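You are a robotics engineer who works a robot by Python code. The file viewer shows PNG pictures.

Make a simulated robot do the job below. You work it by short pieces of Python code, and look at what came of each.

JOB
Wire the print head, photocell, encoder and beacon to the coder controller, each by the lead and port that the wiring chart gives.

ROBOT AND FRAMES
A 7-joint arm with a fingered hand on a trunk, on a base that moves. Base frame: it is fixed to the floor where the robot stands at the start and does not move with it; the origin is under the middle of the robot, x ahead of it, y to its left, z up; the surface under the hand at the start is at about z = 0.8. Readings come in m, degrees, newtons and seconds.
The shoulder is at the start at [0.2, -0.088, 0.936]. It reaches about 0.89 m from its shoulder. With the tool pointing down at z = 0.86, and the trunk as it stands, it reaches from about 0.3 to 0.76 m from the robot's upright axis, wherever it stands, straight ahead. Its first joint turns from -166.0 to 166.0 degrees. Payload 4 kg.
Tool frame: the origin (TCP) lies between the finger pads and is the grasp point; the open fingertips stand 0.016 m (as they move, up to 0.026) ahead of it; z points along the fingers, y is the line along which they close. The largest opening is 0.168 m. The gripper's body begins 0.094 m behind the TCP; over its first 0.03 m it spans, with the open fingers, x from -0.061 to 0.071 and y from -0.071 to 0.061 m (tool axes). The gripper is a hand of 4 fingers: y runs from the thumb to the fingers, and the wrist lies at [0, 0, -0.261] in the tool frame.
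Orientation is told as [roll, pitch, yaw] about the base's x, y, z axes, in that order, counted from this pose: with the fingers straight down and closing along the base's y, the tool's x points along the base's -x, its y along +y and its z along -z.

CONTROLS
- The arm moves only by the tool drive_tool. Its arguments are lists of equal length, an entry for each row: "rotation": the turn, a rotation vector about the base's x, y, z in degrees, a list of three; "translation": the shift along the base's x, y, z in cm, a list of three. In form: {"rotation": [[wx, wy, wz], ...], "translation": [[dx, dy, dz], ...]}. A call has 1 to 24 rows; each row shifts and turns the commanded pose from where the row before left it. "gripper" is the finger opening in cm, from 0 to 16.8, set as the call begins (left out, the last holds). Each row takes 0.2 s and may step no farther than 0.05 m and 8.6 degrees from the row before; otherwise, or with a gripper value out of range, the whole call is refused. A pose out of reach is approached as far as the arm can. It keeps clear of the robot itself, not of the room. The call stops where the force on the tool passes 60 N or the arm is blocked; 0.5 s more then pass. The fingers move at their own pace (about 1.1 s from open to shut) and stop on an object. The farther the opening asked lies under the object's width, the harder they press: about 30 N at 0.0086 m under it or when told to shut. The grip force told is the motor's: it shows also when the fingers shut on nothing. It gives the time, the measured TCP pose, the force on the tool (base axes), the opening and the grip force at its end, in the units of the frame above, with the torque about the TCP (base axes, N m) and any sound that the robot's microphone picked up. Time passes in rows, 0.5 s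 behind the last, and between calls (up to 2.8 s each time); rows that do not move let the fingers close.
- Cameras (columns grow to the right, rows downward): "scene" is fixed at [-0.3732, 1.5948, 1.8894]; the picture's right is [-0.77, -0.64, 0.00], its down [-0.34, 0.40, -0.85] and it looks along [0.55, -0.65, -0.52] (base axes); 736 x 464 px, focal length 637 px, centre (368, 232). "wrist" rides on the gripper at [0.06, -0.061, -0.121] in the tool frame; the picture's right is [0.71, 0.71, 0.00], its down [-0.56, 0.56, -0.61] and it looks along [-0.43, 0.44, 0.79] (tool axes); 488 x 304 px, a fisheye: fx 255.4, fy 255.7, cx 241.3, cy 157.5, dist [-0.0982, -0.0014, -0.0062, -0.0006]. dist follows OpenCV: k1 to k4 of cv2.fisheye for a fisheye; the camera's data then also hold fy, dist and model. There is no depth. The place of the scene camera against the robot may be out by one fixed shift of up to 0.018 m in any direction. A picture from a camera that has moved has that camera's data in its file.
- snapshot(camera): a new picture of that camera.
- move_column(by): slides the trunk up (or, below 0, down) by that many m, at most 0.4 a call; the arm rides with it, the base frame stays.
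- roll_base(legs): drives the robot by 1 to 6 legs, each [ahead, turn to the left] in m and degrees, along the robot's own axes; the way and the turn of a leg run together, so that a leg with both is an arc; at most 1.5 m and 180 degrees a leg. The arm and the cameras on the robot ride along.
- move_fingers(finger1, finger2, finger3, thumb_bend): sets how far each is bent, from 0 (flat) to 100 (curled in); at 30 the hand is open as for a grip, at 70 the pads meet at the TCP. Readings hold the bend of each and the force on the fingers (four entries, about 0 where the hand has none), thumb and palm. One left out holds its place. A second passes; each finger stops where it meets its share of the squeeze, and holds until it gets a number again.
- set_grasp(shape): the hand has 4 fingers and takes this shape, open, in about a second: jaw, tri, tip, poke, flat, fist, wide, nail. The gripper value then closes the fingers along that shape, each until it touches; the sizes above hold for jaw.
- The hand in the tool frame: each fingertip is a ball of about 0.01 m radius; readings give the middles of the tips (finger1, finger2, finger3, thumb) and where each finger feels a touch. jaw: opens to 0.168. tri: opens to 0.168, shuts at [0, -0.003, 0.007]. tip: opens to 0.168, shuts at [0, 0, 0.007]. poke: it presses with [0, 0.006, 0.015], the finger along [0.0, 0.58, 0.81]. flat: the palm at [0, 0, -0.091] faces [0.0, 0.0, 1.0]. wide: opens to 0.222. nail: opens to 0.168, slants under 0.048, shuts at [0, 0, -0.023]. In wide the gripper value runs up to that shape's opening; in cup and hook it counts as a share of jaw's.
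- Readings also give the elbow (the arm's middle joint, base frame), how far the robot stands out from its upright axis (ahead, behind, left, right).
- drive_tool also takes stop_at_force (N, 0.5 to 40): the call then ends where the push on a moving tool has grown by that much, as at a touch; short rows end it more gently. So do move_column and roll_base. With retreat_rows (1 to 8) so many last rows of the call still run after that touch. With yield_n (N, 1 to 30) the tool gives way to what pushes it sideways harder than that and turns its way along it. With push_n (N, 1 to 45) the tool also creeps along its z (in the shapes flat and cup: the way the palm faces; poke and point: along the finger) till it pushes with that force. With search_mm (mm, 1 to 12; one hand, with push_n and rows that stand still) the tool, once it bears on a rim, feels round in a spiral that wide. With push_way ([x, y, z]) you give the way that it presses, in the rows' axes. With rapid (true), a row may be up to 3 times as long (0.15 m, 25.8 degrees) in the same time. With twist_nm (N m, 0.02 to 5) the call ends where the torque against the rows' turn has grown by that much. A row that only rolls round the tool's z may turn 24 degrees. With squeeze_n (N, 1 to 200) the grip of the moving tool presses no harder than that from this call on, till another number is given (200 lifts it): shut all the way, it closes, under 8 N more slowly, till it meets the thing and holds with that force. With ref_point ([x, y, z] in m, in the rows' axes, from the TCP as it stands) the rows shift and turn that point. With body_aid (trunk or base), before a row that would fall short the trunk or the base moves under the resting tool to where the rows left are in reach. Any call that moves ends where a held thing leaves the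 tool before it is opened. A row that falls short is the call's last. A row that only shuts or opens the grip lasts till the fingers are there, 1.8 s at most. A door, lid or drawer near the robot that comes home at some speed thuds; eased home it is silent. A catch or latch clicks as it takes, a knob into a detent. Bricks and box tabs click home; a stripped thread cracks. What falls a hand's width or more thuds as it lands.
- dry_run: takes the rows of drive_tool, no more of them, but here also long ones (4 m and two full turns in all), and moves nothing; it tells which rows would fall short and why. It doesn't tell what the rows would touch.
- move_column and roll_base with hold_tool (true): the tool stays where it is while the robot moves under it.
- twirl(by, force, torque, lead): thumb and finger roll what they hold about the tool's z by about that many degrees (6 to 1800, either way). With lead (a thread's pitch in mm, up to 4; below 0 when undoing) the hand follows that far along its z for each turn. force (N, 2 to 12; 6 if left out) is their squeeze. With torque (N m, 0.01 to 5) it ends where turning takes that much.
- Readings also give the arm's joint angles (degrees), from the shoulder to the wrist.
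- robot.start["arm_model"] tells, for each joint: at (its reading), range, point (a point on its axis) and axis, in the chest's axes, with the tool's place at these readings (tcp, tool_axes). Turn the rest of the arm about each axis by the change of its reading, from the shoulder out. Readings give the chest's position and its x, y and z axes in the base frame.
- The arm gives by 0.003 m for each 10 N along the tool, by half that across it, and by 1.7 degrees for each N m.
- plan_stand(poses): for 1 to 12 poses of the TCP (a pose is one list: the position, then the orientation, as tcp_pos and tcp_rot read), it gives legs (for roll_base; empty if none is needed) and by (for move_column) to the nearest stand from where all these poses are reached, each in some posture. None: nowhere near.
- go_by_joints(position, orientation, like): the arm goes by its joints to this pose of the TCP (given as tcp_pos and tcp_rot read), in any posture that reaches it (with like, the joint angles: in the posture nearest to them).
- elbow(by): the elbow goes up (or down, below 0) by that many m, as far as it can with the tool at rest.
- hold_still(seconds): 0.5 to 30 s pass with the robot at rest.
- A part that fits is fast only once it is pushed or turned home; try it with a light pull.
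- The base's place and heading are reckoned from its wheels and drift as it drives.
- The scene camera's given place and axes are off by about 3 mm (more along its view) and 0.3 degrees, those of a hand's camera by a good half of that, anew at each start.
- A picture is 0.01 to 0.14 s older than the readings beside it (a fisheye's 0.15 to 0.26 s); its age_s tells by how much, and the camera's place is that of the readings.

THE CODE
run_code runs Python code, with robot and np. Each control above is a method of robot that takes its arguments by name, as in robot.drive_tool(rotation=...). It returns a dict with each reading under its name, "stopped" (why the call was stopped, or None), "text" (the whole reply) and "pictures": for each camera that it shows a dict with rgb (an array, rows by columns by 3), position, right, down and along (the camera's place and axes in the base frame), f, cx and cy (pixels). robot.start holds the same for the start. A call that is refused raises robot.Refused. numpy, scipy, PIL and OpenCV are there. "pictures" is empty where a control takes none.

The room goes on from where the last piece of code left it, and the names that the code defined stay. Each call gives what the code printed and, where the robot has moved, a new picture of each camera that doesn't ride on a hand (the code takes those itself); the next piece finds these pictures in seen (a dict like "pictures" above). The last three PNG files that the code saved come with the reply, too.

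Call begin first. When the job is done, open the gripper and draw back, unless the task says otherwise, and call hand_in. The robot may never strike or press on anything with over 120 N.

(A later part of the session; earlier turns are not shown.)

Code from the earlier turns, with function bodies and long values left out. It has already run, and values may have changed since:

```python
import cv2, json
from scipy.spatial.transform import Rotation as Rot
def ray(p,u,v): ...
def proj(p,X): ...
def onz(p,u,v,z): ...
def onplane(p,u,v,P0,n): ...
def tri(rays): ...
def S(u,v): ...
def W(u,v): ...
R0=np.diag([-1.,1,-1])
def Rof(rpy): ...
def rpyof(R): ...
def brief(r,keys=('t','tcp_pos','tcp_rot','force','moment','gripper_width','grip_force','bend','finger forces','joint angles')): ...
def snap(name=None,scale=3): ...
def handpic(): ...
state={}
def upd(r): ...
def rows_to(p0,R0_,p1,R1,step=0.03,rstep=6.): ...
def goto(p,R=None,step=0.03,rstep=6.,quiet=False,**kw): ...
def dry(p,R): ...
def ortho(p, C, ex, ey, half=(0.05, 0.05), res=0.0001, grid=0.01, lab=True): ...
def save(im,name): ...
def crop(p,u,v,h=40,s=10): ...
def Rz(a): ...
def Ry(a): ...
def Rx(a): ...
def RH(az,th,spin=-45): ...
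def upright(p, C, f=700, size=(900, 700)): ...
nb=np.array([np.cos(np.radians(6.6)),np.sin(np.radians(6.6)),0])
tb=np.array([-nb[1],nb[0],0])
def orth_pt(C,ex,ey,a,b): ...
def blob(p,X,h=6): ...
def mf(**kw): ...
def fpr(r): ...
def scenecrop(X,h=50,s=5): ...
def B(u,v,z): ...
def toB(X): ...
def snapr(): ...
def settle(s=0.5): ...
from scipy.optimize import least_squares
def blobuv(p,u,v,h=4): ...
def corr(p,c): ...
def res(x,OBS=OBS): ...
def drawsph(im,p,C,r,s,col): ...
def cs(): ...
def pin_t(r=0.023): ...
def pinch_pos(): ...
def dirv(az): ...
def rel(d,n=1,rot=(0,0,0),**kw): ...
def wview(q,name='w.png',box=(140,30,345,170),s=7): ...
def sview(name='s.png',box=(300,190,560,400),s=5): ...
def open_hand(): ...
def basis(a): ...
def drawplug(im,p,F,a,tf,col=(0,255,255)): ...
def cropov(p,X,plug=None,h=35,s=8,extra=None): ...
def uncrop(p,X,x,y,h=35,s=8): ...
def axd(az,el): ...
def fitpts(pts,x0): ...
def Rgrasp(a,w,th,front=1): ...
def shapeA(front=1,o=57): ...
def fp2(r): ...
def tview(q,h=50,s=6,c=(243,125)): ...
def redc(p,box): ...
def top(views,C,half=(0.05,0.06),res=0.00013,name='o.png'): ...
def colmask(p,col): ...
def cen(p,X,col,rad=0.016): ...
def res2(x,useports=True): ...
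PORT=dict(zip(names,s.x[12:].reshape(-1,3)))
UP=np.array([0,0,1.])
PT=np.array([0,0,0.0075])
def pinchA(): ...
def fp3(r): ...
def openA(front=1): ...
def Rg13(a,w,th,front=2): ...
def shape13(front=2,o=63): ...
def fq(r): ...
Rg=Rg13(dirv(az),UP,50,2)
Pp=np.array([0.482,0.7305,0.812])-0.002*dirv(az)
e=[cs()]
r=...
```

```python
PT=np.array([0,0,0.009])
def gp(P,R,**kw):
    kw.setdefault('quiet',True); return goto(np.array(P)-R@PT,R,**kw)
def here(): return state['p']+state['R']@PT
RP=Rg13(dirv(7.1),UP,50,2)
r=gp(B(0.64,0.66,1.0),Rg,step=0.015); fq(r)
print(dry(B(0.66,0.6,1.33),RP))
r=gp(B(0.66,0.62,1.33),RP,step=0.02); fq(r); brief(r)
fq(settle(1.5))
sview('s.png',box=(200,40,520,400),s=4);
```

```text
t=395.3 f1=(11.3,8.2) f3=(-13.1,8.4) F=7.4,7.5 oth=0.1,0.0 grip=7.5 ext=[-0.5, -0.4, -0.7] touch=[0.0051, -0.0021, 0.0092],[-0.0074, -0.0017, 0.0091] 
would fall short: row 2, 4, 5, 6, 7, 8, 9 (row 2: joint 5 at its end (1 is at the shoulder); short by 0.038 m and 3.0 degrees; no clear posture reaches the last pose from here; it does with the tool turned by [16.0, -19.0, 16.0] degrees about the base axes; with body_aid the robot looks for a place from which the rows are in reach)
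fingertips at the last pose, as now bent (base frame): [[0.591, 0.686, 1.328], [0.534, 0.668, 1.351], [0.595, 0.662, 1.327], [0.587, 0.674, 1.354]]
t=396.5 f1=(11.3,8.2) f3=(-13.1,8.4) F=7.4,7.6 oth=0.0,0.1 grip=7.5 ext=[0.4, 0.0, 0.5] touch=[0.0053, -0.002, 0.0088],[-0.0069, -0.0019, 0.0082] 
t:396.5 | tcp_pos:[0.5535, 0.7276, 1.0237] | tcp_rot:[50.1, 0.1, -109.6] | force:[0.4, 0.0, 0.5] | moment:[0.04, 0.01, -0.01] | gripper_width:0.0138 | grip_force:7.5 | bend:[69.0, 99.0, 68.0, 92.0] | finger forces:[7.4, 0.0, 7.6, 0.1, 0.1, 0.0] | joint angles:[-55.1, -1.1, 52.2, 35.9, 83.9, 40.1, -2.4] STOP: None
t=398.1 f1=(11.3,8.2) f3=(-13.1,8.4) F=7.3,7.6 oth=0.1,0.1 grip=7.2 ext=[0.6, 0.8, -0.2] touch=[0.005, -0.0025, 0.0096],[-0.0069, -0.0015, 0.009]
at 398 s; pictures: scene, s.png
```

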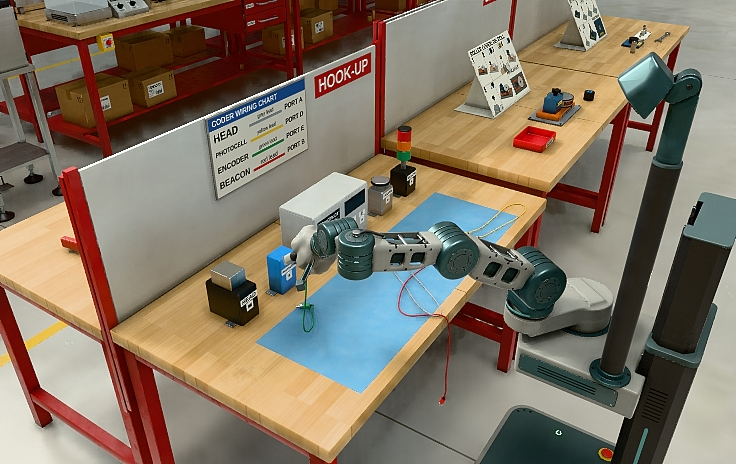

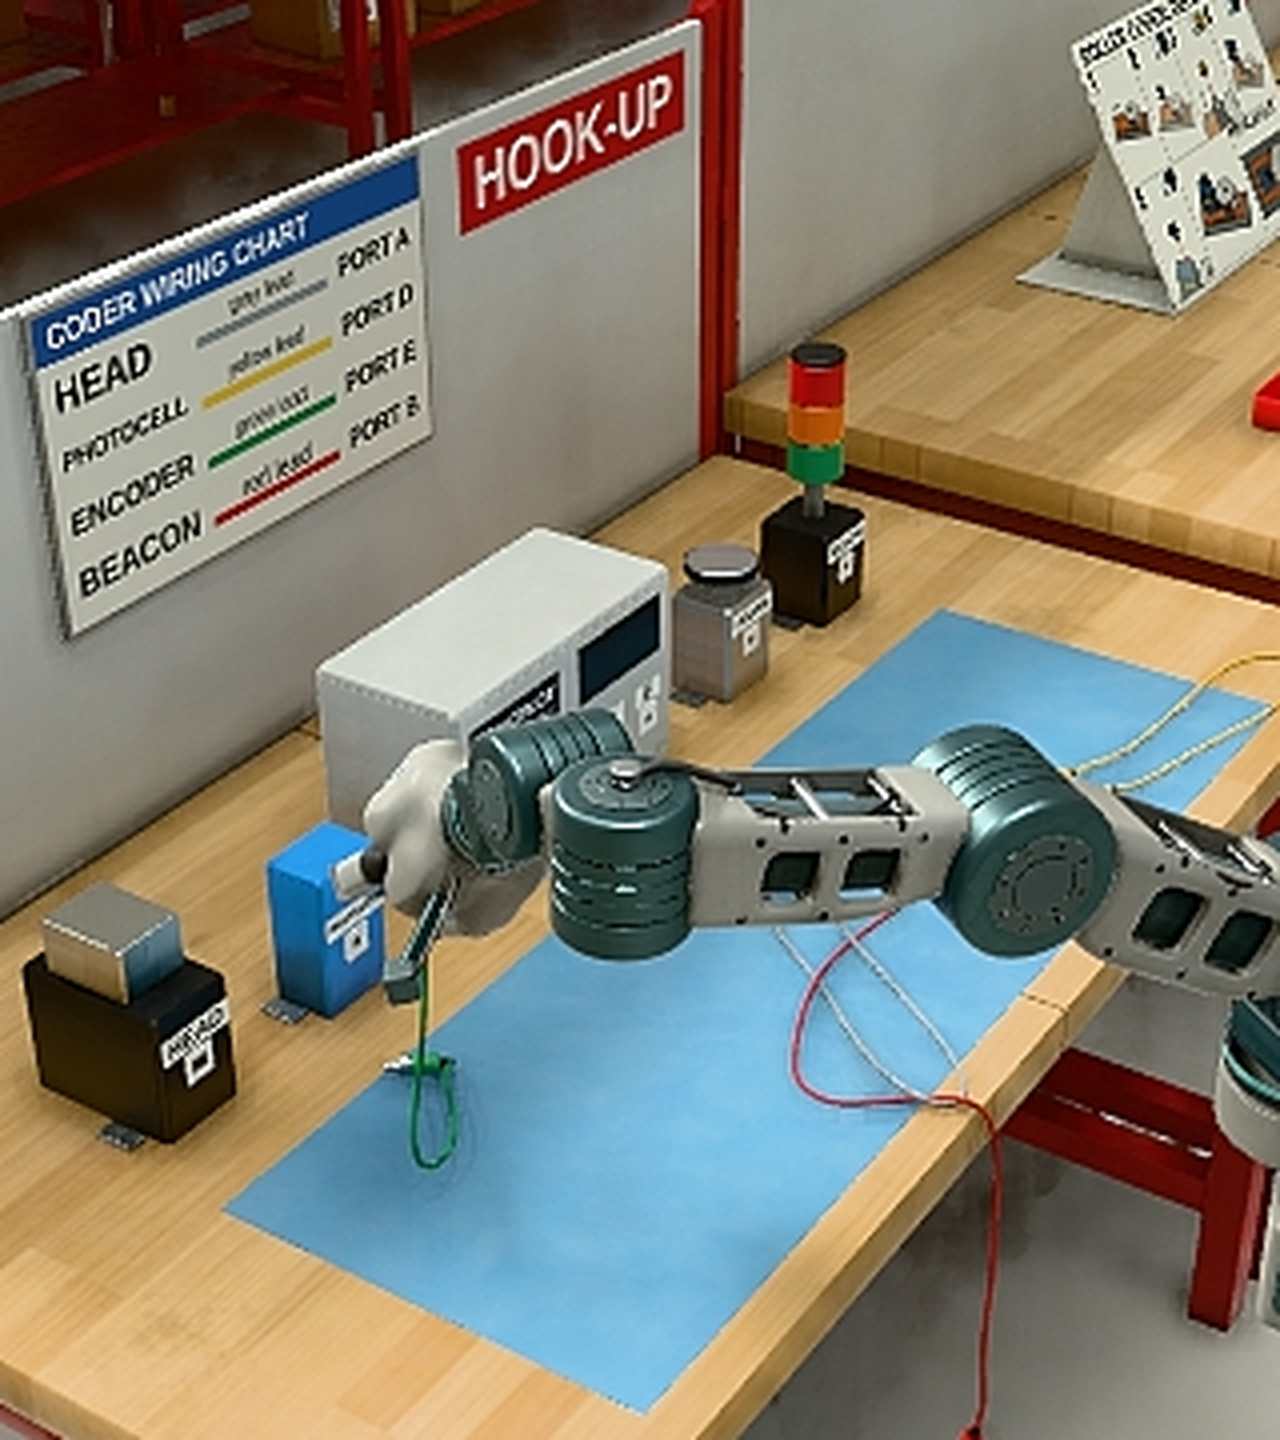

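```python
def gp(P,R,check=True,**kw):
    kw.setdefault('quiet',True); T=np.array(P)-R@PT
    if check:
        t=dry(T,R)
        if not t.startswith('every'):
            print('DRY:',t.split('\n')[0]); raise RuntimeError('not in reach')
    r=goto(T,R,**kw)
    e=np.linalg.norm(state['p']-T)
    if r['stopped'] or e>0.005: print('!! stopped:',r['stopped'],'err',round(e,4))
    return r
def jj(): print('J',state['r']['joint angles'],'elbow',state['r']['elbow'],'pinchB',toB(here()))
R1=Rg13(dirv(30),UP,40,2)
r=gp(B(0.62,0.62,1.06),R1,step=0.015); fq(r); jj()
R1=Rg13(dirv(25),UP,55,2)
r=gp(B(0.62,0.55,1.30),R1,step=0.015); fq(r); jj()
fq(settle(1.5))
sview('s.png',box=(200,40,520,400),s=4);
```

```text
t=402.9 f1=(11.3,8.2) f3=(-13.1,8.4) F=7.2,7.2 oth=0.1,0.1 grip=7.3 ext=[0.8, 0.2, 0.5] touch=[0.0051, -0.0019, 0.0087],[-0.0081, -0.0029, 0.0086] 
J [-24.4, -16.5, 1.8, 96.8, 14.8, 41.8, 3.2] elbow [0.1904, 0.4019, 1.2754] pinchB [0.6208 0.6212 1.0605]
t=407.1 f1=(11.3,8.2) f3=(-13.1,8.4) F=7.0,7.1 oth=0.0,0.0 grip=7.2 ext=[-0.5, 0.9, 0.3] touch=[0.0045, -0.0024, 0.0082],[-0.0066, -0.0025, 0.01] 
J [-34.9, 0.7, -0.4, 57.4, 32.3, 65.6, -20.6] elbow [0.168, 0.4166, 1.2747] pinchB [0.619  0.5494 1.3016]
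t=408.7 f1=(11.3,8.2) f3=(-13.1,8.4) F=7.0,7.2 oth=0.0,0.1 grip=7.3 ext=[-0.3, -0.4, -1.1] touch=[0.0052, -0.002, 0.0086],[-0.0067, -0.0033, 0.01]
at 409 s; pictures: scene, s.png
```

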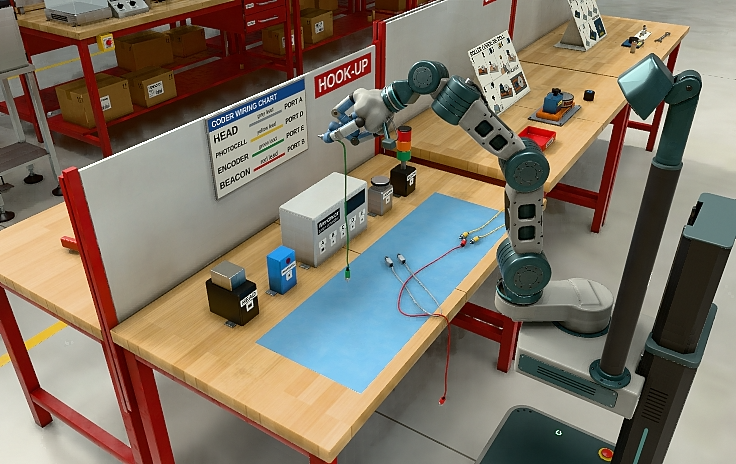

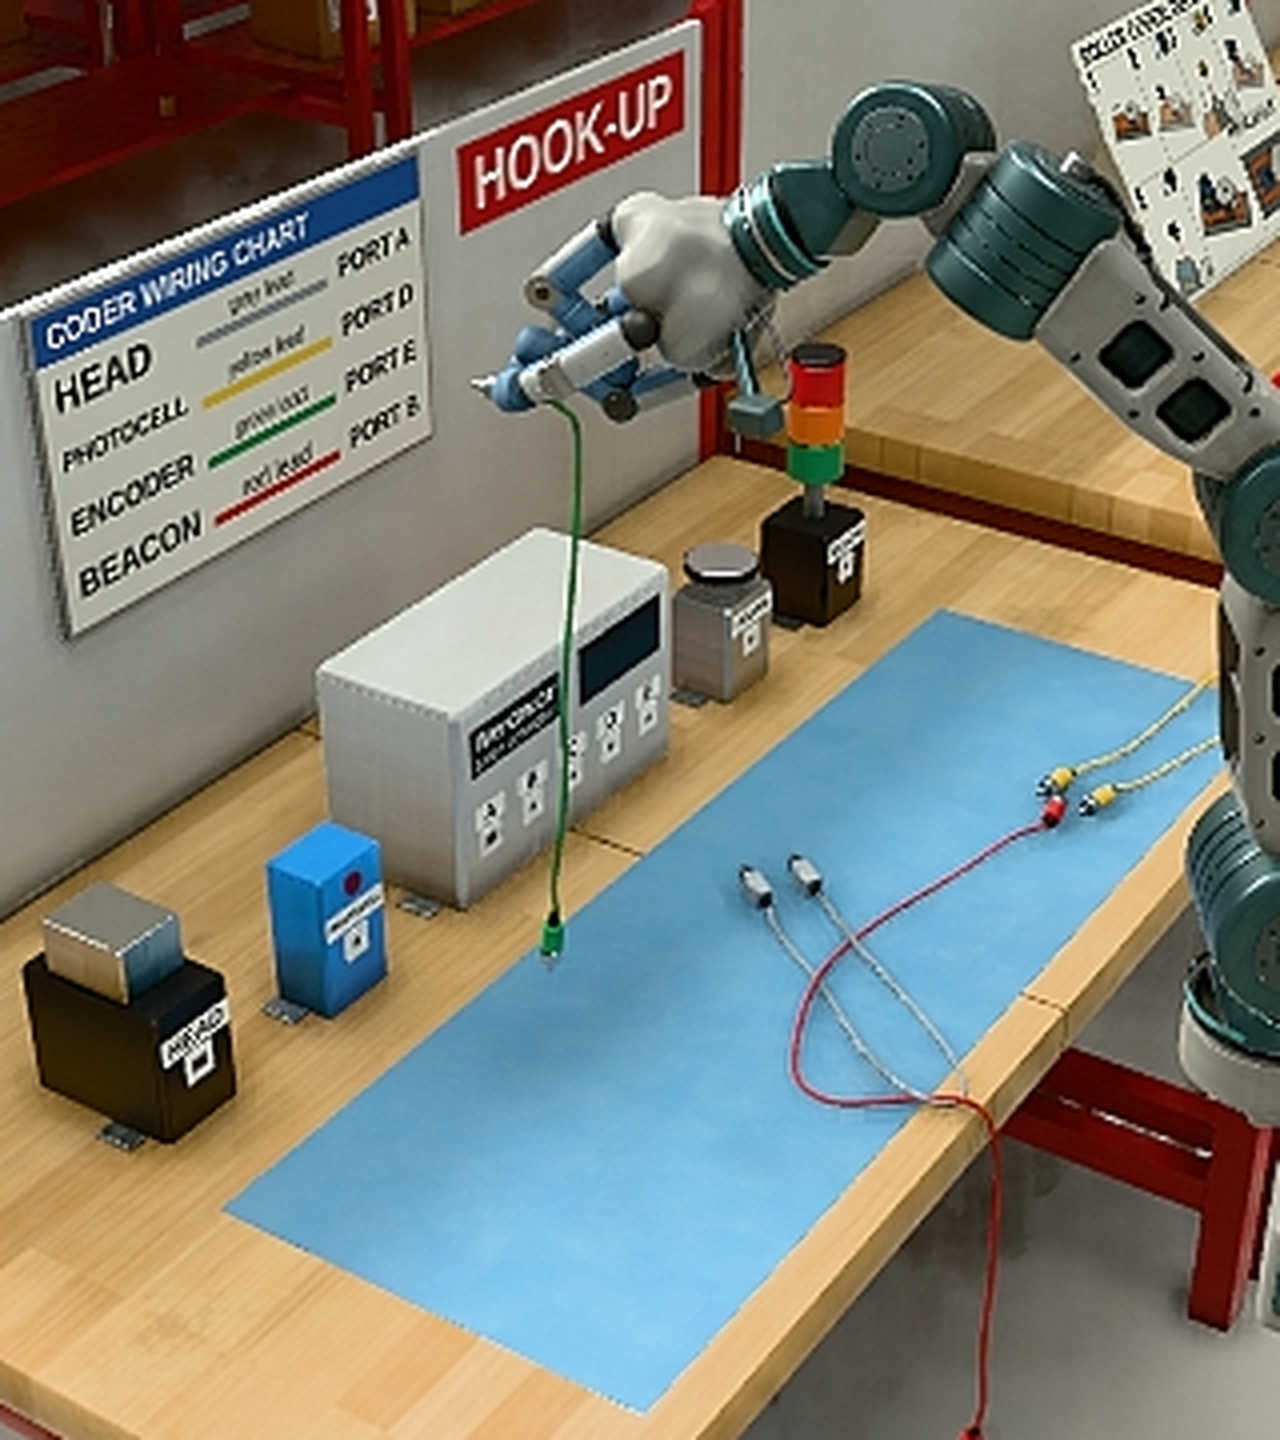

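```python
r=gp(B(0.66,0.25,1.30),Rg13(dirv(10),UP,55,2),step=0.03)
r=gp(B(0.70,0.02,1.29),RP,step=0.025); fq(r); jj(); settle(0.7)
sA=sview(None)
r=gp(B(0.69,0.02,1.24),RP,step=0.02)
r=gp(B(0.61,0.04,1.14),RP,step=0.025)
r=gp(B(0.58,0.13,1.0),RP,step=0.03)
r=gp(B(0.66,0.186,0.89),RP,step=0.03); fq(r); jj()
r=gp(B(0.72,0.186,0.853),RP,step=0.02); fq(r); jj(); settle()
k1=cs()
save(cv2.resize(k1['rgb'],None,fx=3,fy=3,interpolation=cv2.INTER_CUBIC),'w.png')
save(cropov(k1,here(),(here()+0.02*dirv(7.1)-0.003*UP,dirv(7.1)),h=70,s=7,extra=[PORT['E'],PORT['D']]),'o.png')
sview('s.png',box=(300,130,520,320),s=5);
```

```text
!! stopped: stopped in row 8: the held thing left the tool; the commanded pose is now the measured one err 0.1378
DRY: would fall short: row 7, 8, 9, 10 (row 7: joint 4 at its end (1 is at the shoulder); short by 0.012 m and 0.0 degrees; no clear posture reaches the last pose from here; it does with the base 0.2 m ahead and 0.0 to the left; it does with the tool turned by [2.0, -15.0, 0.0] degrees about the base axes; with body_aid the robot looks for a place from which the rows are in reach)
Traceback (most recent call last):
  File "code46", line 3, in <module>
    r=gp(B(0.70,0.02,1.29),RP,step=0.025); fq(r); jj(); settle(0.7)
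  File "code45", line 7, in gp
    print('DRY:',t.split('\n')[0]); raise RuntimeError('not in reach')
                                    ^^^^^^^^^^^^^^^^^^^^^^^^^^^^^^^^^^
RuntimeError: not in reach
at 414 s; pictures: scene
```

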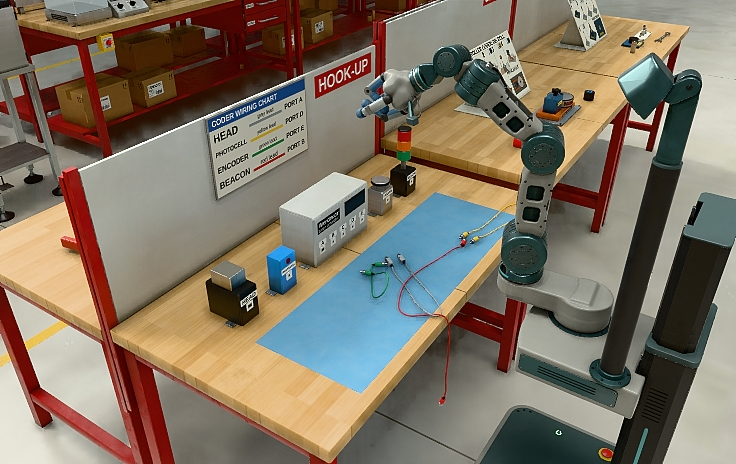

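```python
def open13():
    mf(finger1=45,finger3=45); mf(thumb_bend=45); settle(0.7); mf(finger2=45); settle(1.2); upd(robot.set_grasp(shape='jaw'))
r=goto(B(0.58,0.35,1.05),RH(7,20),quiet=True)
open13()
r=goto(B(0.60,0.36,0.95),RH(7,0),quiet=True); settle(); m1=cs()
r=goto(B(0.60,0.33,0.88),RH(7,0),quiet=True); settle(); m2=cs()
def topB(views,u,v,half=(0.15,0.12),res=0.0003,z=0.807,name='o.png',grid=0.02):
    im=np.hstack([ortho(w,B(u,v,z),-tb,-nb,half=half,res=res,grid=grid) for w in views]); save(im,name)
topB((m1,m2),0.60,0.34,half=(0.13,0.13))
sview('s.png',box=(330,200,520,340),s=7);
```

```text
at 427 s; pictures: scene, o.png, s.png
```

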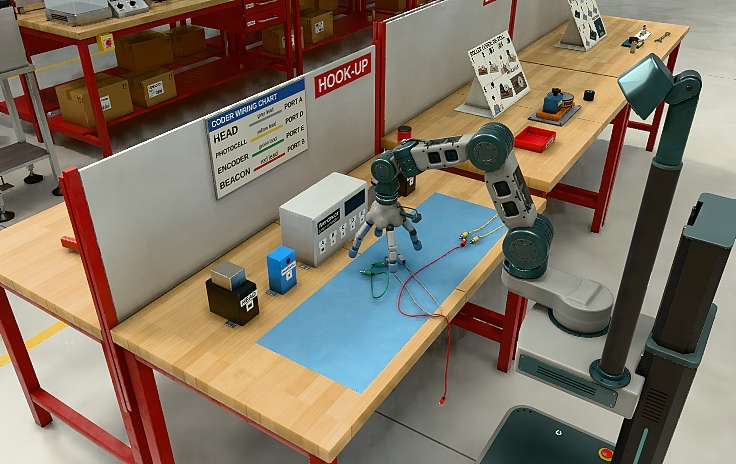

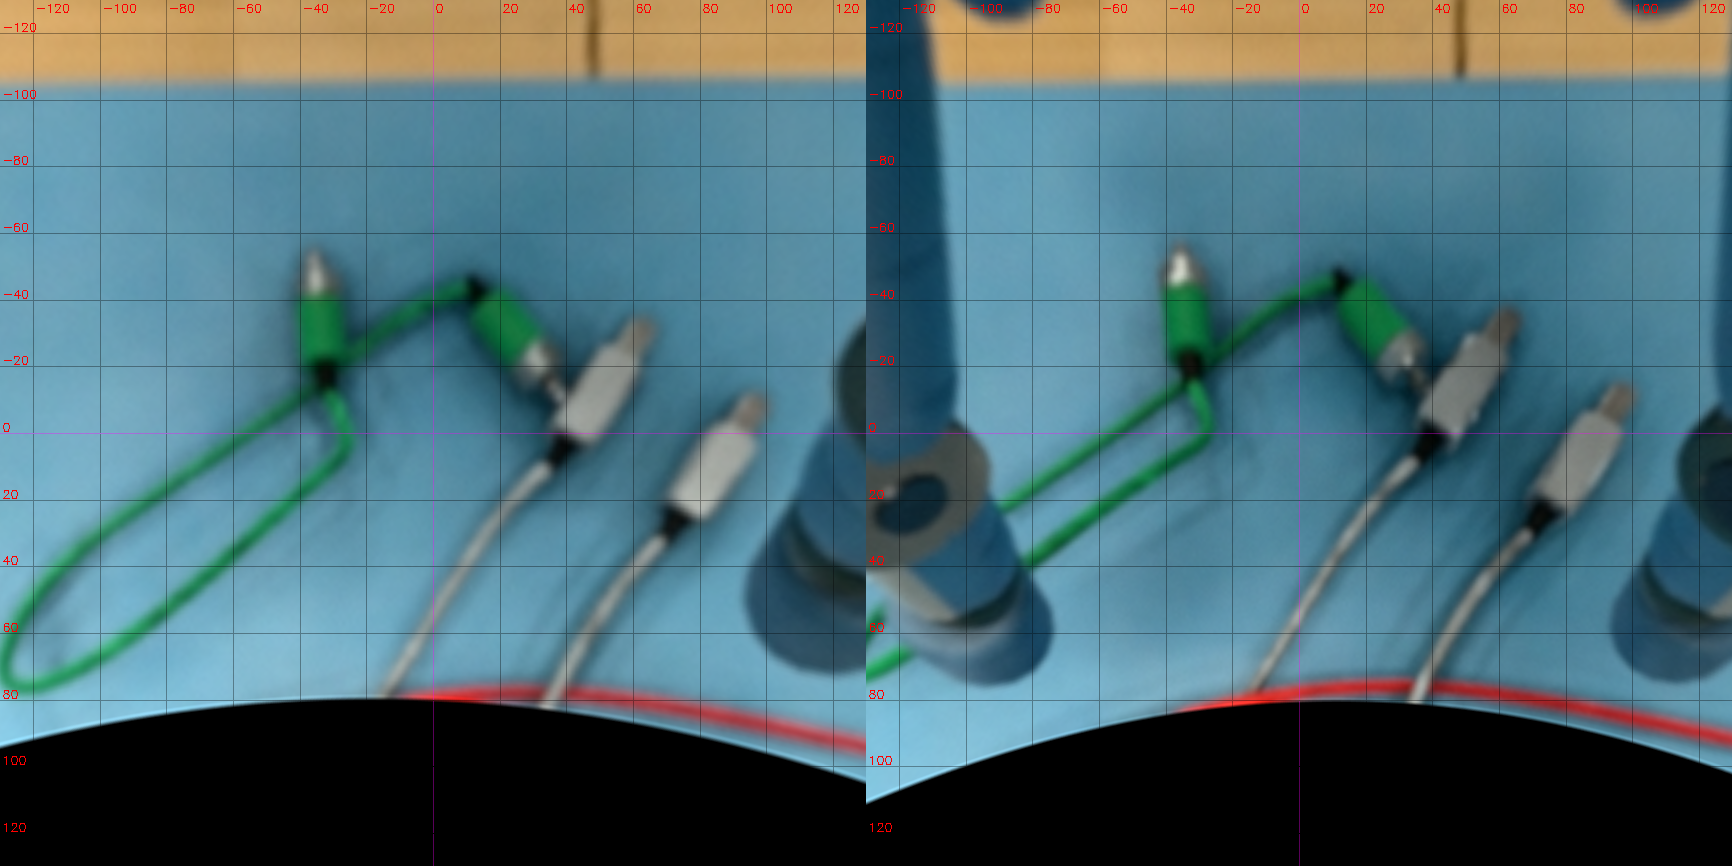

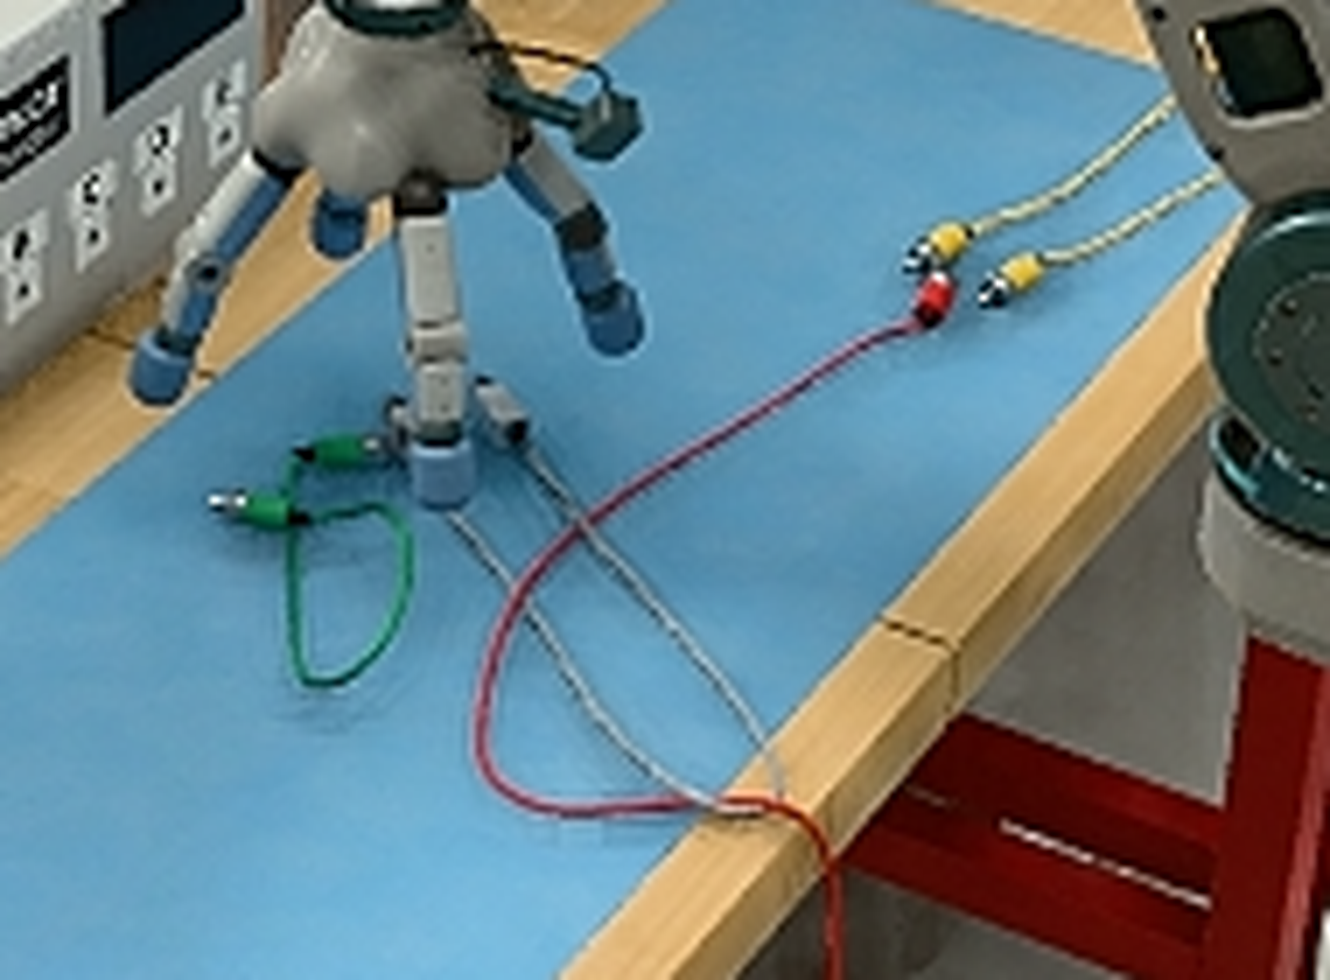

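```python
Xg=B(0.632,0.373,0.809)
r=goto(B(0.62,0.37,0.87),RH(80,10),quiet=True,stop_at_force=4); settle(); n1=cs()
r=goto(B(0.62,0.37,0.87),RH(0,10),quiet=True,stop_at_force=4); settle(); n2=cs()
r=goto(B(0.62,0.37,0.875),RH(-80,20),quiet=True,stop_at_force=4); settle(); n3=cs(); jj()
save(np.hstack([cropov(c,Xg,None,h=50,s=6) for c in (n1,n2,n3)]),'o.png')
```

```text
J [-16.4, -8.6, 33.2, 84.7, 44.0, 63.1, 27.4] elbow [0.3168, 0.4413, 1.2151] pinchB [0.6207 0.3681 0.8675]
at 438 s; pictures: scene, o.png
```

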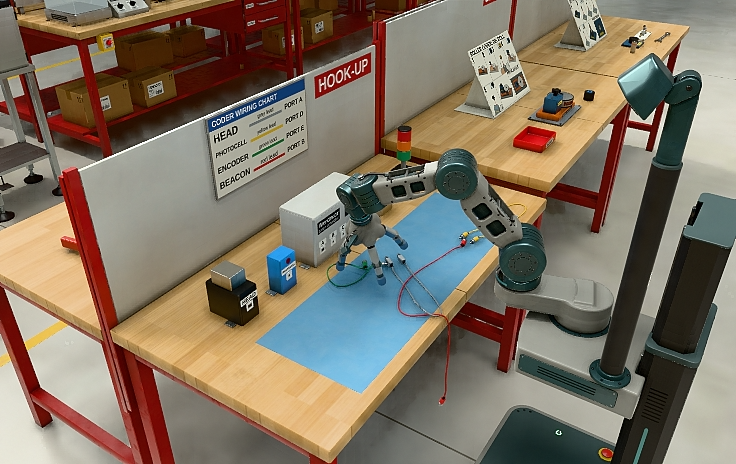

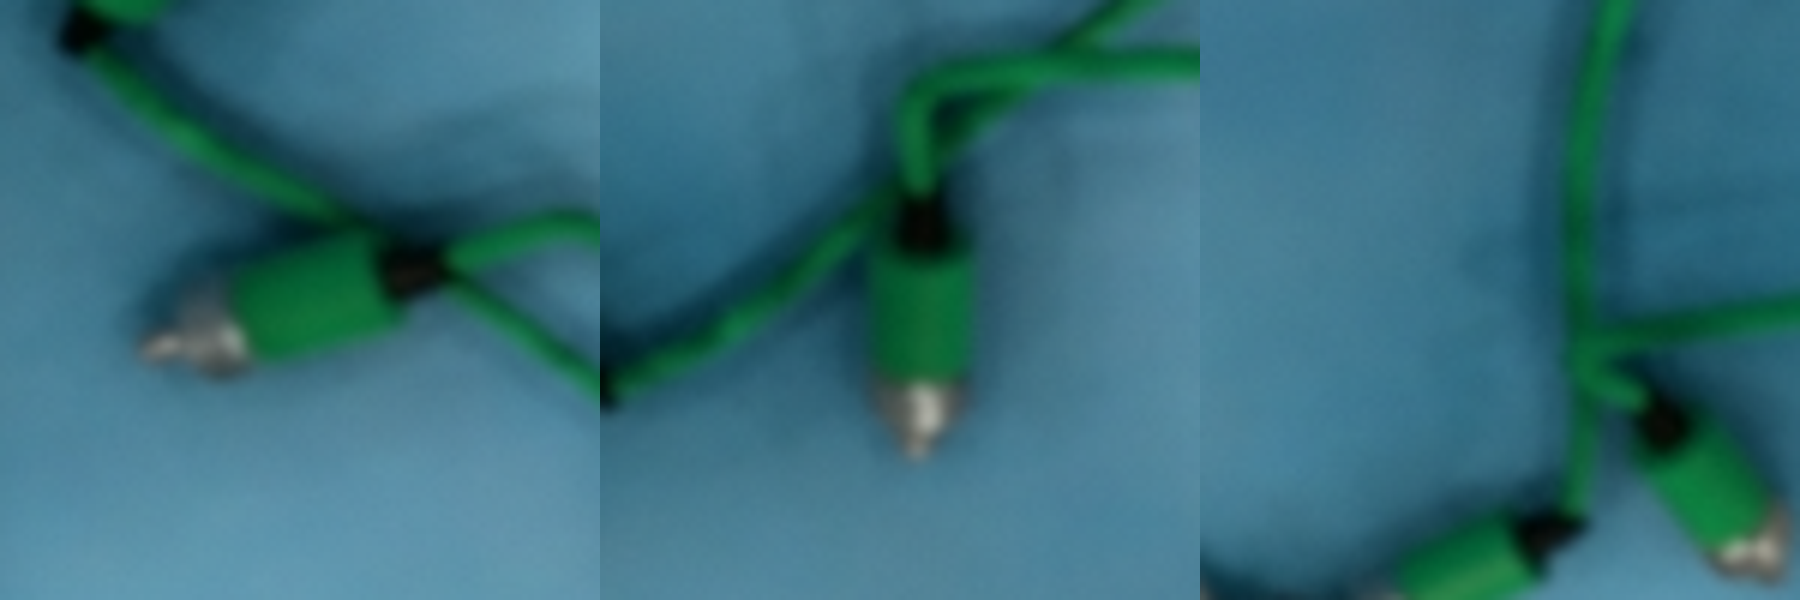

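```python
r=goto(B(0.62,0.38,0.93),RH(-60,10),quiet=True); settle(); n1=cs()
r=goto(B(0.63,0.42,0.92),RH(0,0),quiet=True); settle(); n2=cs()
topB((n1,n2),0.64,0.42,half=(0.13,0.12))
sview('s.png',box=(300,220,450,320),s=8);
```

```text
at 443 s; pictures: scene, o.png, s.png
```

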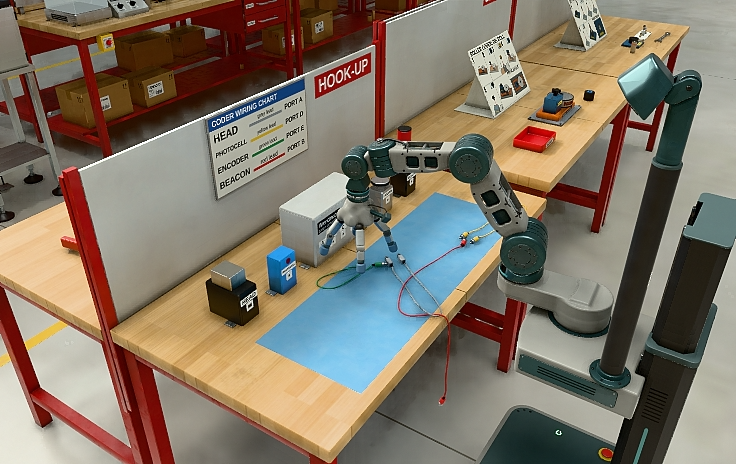

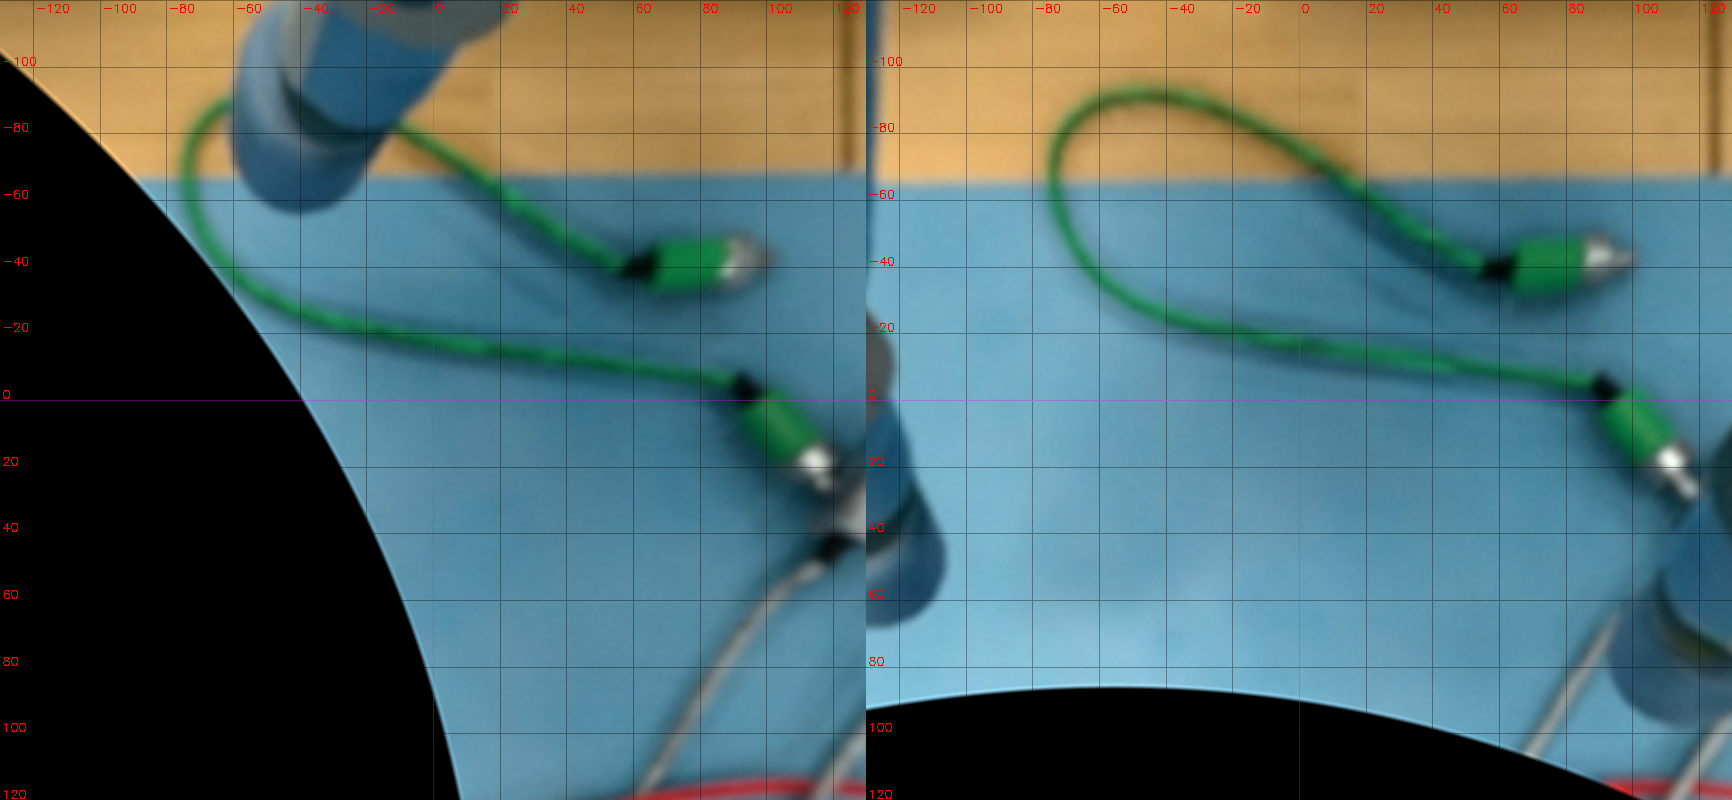

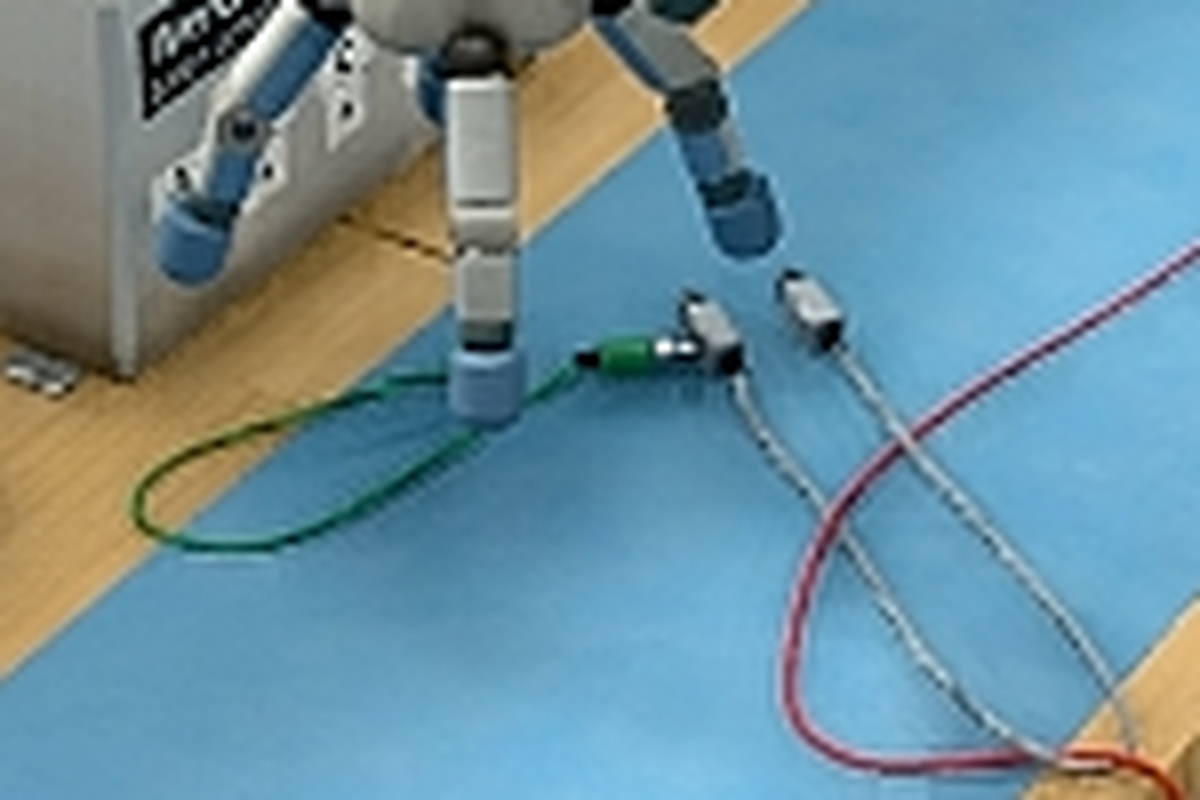

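```python
AM=robot.start['arm_model']; AT=np.array(AM['at']); PTS=np.array(AM['point']); AXS=np.array(AM['axis']); RNG=np.array(AM['range'])
def chest():
    r=state['r']; return np.array(r['chest position']),np.array(r['chest axes']).T
def fk(q,ch=None,full=False):
    cp,cR=ch or chest()
    R=np.eye(3);t=np.zeros(3);J=[]
    for i in range(7):
        J.append(cp+cR@(R@PTS[i]+t))
        Ri=Rot.from_rotvec(AXS[i]/np.linalg.norm(AXS[i])*np.radians(q[i]-AT[i])).as_matrix()
        t=R@(PTS[i]-Ri@PTS[i])+t; R=R@Ri
    P=cp+cR@(R@np.array(AM['tcp'])+t); RR=cR@R@np.array(AM['tool_axes']).T
    return (P,RR,J) if full else (P,RR)
P_,R_=fk(state['r']['joint angles']); print(P_-state['p'],np.degrees(Rot.from_matrix(R_@state['R'].T).as_rotvec()))
def ik(P,R,q0,j1=None,ch=None,free7=True):
    lo=RNG[:,0].copy();hi=RNG[:,1].copy()
    if free7: lo[6]=-400;hi[6]=400
    def f(q):
        p,r=fk(q,ch); e=np.r_[(p-P)*1000,np.degrees(Rot.from_matrix(r@R.T).as_rotvec())*3]
        return np.r_[e,(q[0]-j1)*1.0] if j1 is not None else np.r_[e,(q-q0)*0.002]
    s=least_squares(f,np.clip(q0,lo+0.1,hi-0.1),bounds=(lo,hi),max_nfev=60); return s.x,np.abs(s.fun[:6]).max()
def rollw(az,rho): # 'up' vector leaned to the left by rho about the plug axis
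    l=np.cross(UP,dirv(az)); return UP*np.cos(np.radians(rho))+l*np.sin(np.radians(rho))
for n in ('HEAD','A','B','E','ENC','BEA'):
    for rho in (-25,0,25):
        R=Rg13(dirv(7.1),rollw(7.1,rho),40,0); T=PORT[n]-0.02*nb-R@PT
        out=[]
        for j1 in (-70,-35,0,35,70):
            q,e=ik(T,R,np.array([j1,-j1,30,90,0,25,-170.]),j1)
            out.append(f"{j1}:"+(f"j5={q[4]:.0f},j6={q[5]:.0f},j7={q[6]:.0f}" if e<1 and abs(q[0]-j1)<2 else '-'))
        print(n,rho,' | '.join(out))
```

```text
[ 0.0001  0.0007 -0.    ] [-0.0884  0.1827 -0.0303]
HEAD -25 -70:j5=-5,j6=18,j7=-147 | -35:j5=4,j6=9,j7=-141 | 0:j5=13,j6=16,j7=-135 | 35:- | 70:-
HEAD 0 -70:j5=30,j6=46,j7=-176 | -35:j5=33,j6=34,j7=-163 | 0:- | 35:- | 70:-
HEAD 25 -70:- | -35:- | 0:- | 35:- | 70:-
A -25 -70:j5=-35,j6=23,j7=-166 | -35:j5=-29,j6=7,j7=-172 | 0:j5=-19,j6=-2,j7=-164 | 35:j5=-9,j6=2,j7=-152 | 70:j5=-6,j6=19,j7=-147
A 0 -70:j5=-4,j6=20,j7=-183 | -35:j5=1,j6=8,j7=-179 | 0:j5=12,j6=7,j7=-167 | 35:j5=20,j6=18,j7=-162 | 70:j5=29,j6=46,j7=-176
A 25 -70:j5=26,j6=16,j7=-197 | -35:j5=32,j6=9,j7=-186 | 0:j5=41,j6=16,j7=-178 | 35:j5=52,j6=31,j7=-188 | 70:-
B -25 -70:j5=-41,j6=29,j7=-164 | -35:j5=-34,j6=11,j7=-176 | 0:j5=-25,j6=1,j7=-171 | 35:j5=-14,j6=1,j7=-158 | 70:j5=-10,j6=15,j7=-151
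B 0 -70:j5=-9,j6=22,j7=-187 | -35:j5=-4,j6=8,j7=-184 | 0:j5=6,j6=5,j7=-173 | 35:j5=15,j6=13,j7=-165 | 70:j5=20,j6=33,j7=-170
B 25 -70:j5=21,j6=14,j7=-201 | -35:j5=27,j6=5,j7=-190 | 0:j5=37,j6=10,j7=-179 | 35:j5=45,j6=24,j7=-183 | 70:-
E -25 -70:- | -35:j5=-50,j6=30,j7=-174 | 0:j5=-40,j6=15,j7=-182 | 35:j5=-31,j6=9,j7=-174 | 70:j5=-25,j6=16,j7=-162
E 0 -70:j5=-29,j6=46,j7=-184 | -35:j5=-19,j6=17,j7=-197 | 0:j5=-11,j6=7,j7=-192 | 35:j5=-0,j6=8,j7=-180 | 70:j5=5,j6=21,j7=-176
E 25 -70:j5=6,j6=18,j7=-212 | -35:j5=10,j6=2,j7=-207 | 0:j5=20,j6=-1,j7=-195 | 35:j5=30,j6=8,j7=-187 | 70:j5=36,j6=25,j7=-195
ENC -25 -70:- | -35:- | 0:j5=-61,j6=37,j7=-168 | 35:j5=-46,j6=25,j7=-177 | 70:j5=-42,j6=30,j7=-163
ENC 0 -70:- | -35:j5=-38,j6=41,j7=-191 | 0:j5=-25,j6=20,j7=-203 | 35:j5=-16,j6=14,j7=-195 | 70:j5=-9,j6=22,j7=-187
ENC 25 -70:- | -35:j5=-6,j6=11,j7=-220 | 0:j5=2,j6=-0,j7=-214 | 35:j5=13,j6=1,j7=-203 | 70:j5=21,j6=14,j7=-201
BEA -25 -70:- | -35:- | 0:- | 35:- | 70:-
BEA 0 -70:- | -35:- | 0:- | 35:j5=-31,j6=33,j7=-197 | 70:j5=-29,j6=46,j7=-184
BEA 25 -70:- | -35:- | 0:j5=-12,j6=15,j7=-224 | 35:j5=-3,j6=8,j7=-218 | 70:j5=6,j6=18,j7=-212
at 443 s; pictures: none, as the robot has not moved
```

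```python
r=goto(B(0.62,0.36,0.93),Rz(0)@R0,quiet=True)
def shapeT(o=63.5,tb_=100):
    mf(finger1=45,finger2=45,finger3=45,thumb_bend=45)
    mf(finger2=100); settle(2); mf(thumb_bend=tb_); settle(1.5); r=mf(finger1=o,finger3=o); r=settle(0.5); fpr(r)
shapeT(63.5,100)
fpr(settle(1))
q=cs(); save(cv2.resize(q['rgb'],None,fx=3,fy=3,interpolation=cv2.INTER_CUBIC),'w.png')
topB((n1,n2),0.68,0.344,half=(0.04,0.04),res=0.0001,grid=0.01)
```

```text
[63.0, 100.0, 63.0, 99.0] [0.0, 0.0, 0.0, 0.0, 0.1, 0.0] [[0.0247, -0.0004, 0.0071], [-0.0004, -0.0193, -0.0547], [-0.024, -0.0003, 0.0069], [-0.0003, 0.0216, -0.0218]] 0.0278 0.0
[63.0, 100.0, 63.0, 99.0] [0.0, 0.0, 0.1, 0.1, 0.0, 0.0] [[0.0247, -0.0004, 0.0071], [-0.0004, -0.0193, -0.0547], [-0.024, -0.0003, 0.0069], [-0.0003, 0.0216, -0.0218]] 0.0278 0.1
at 455 s; pictures: scene, w.png, o.png
```

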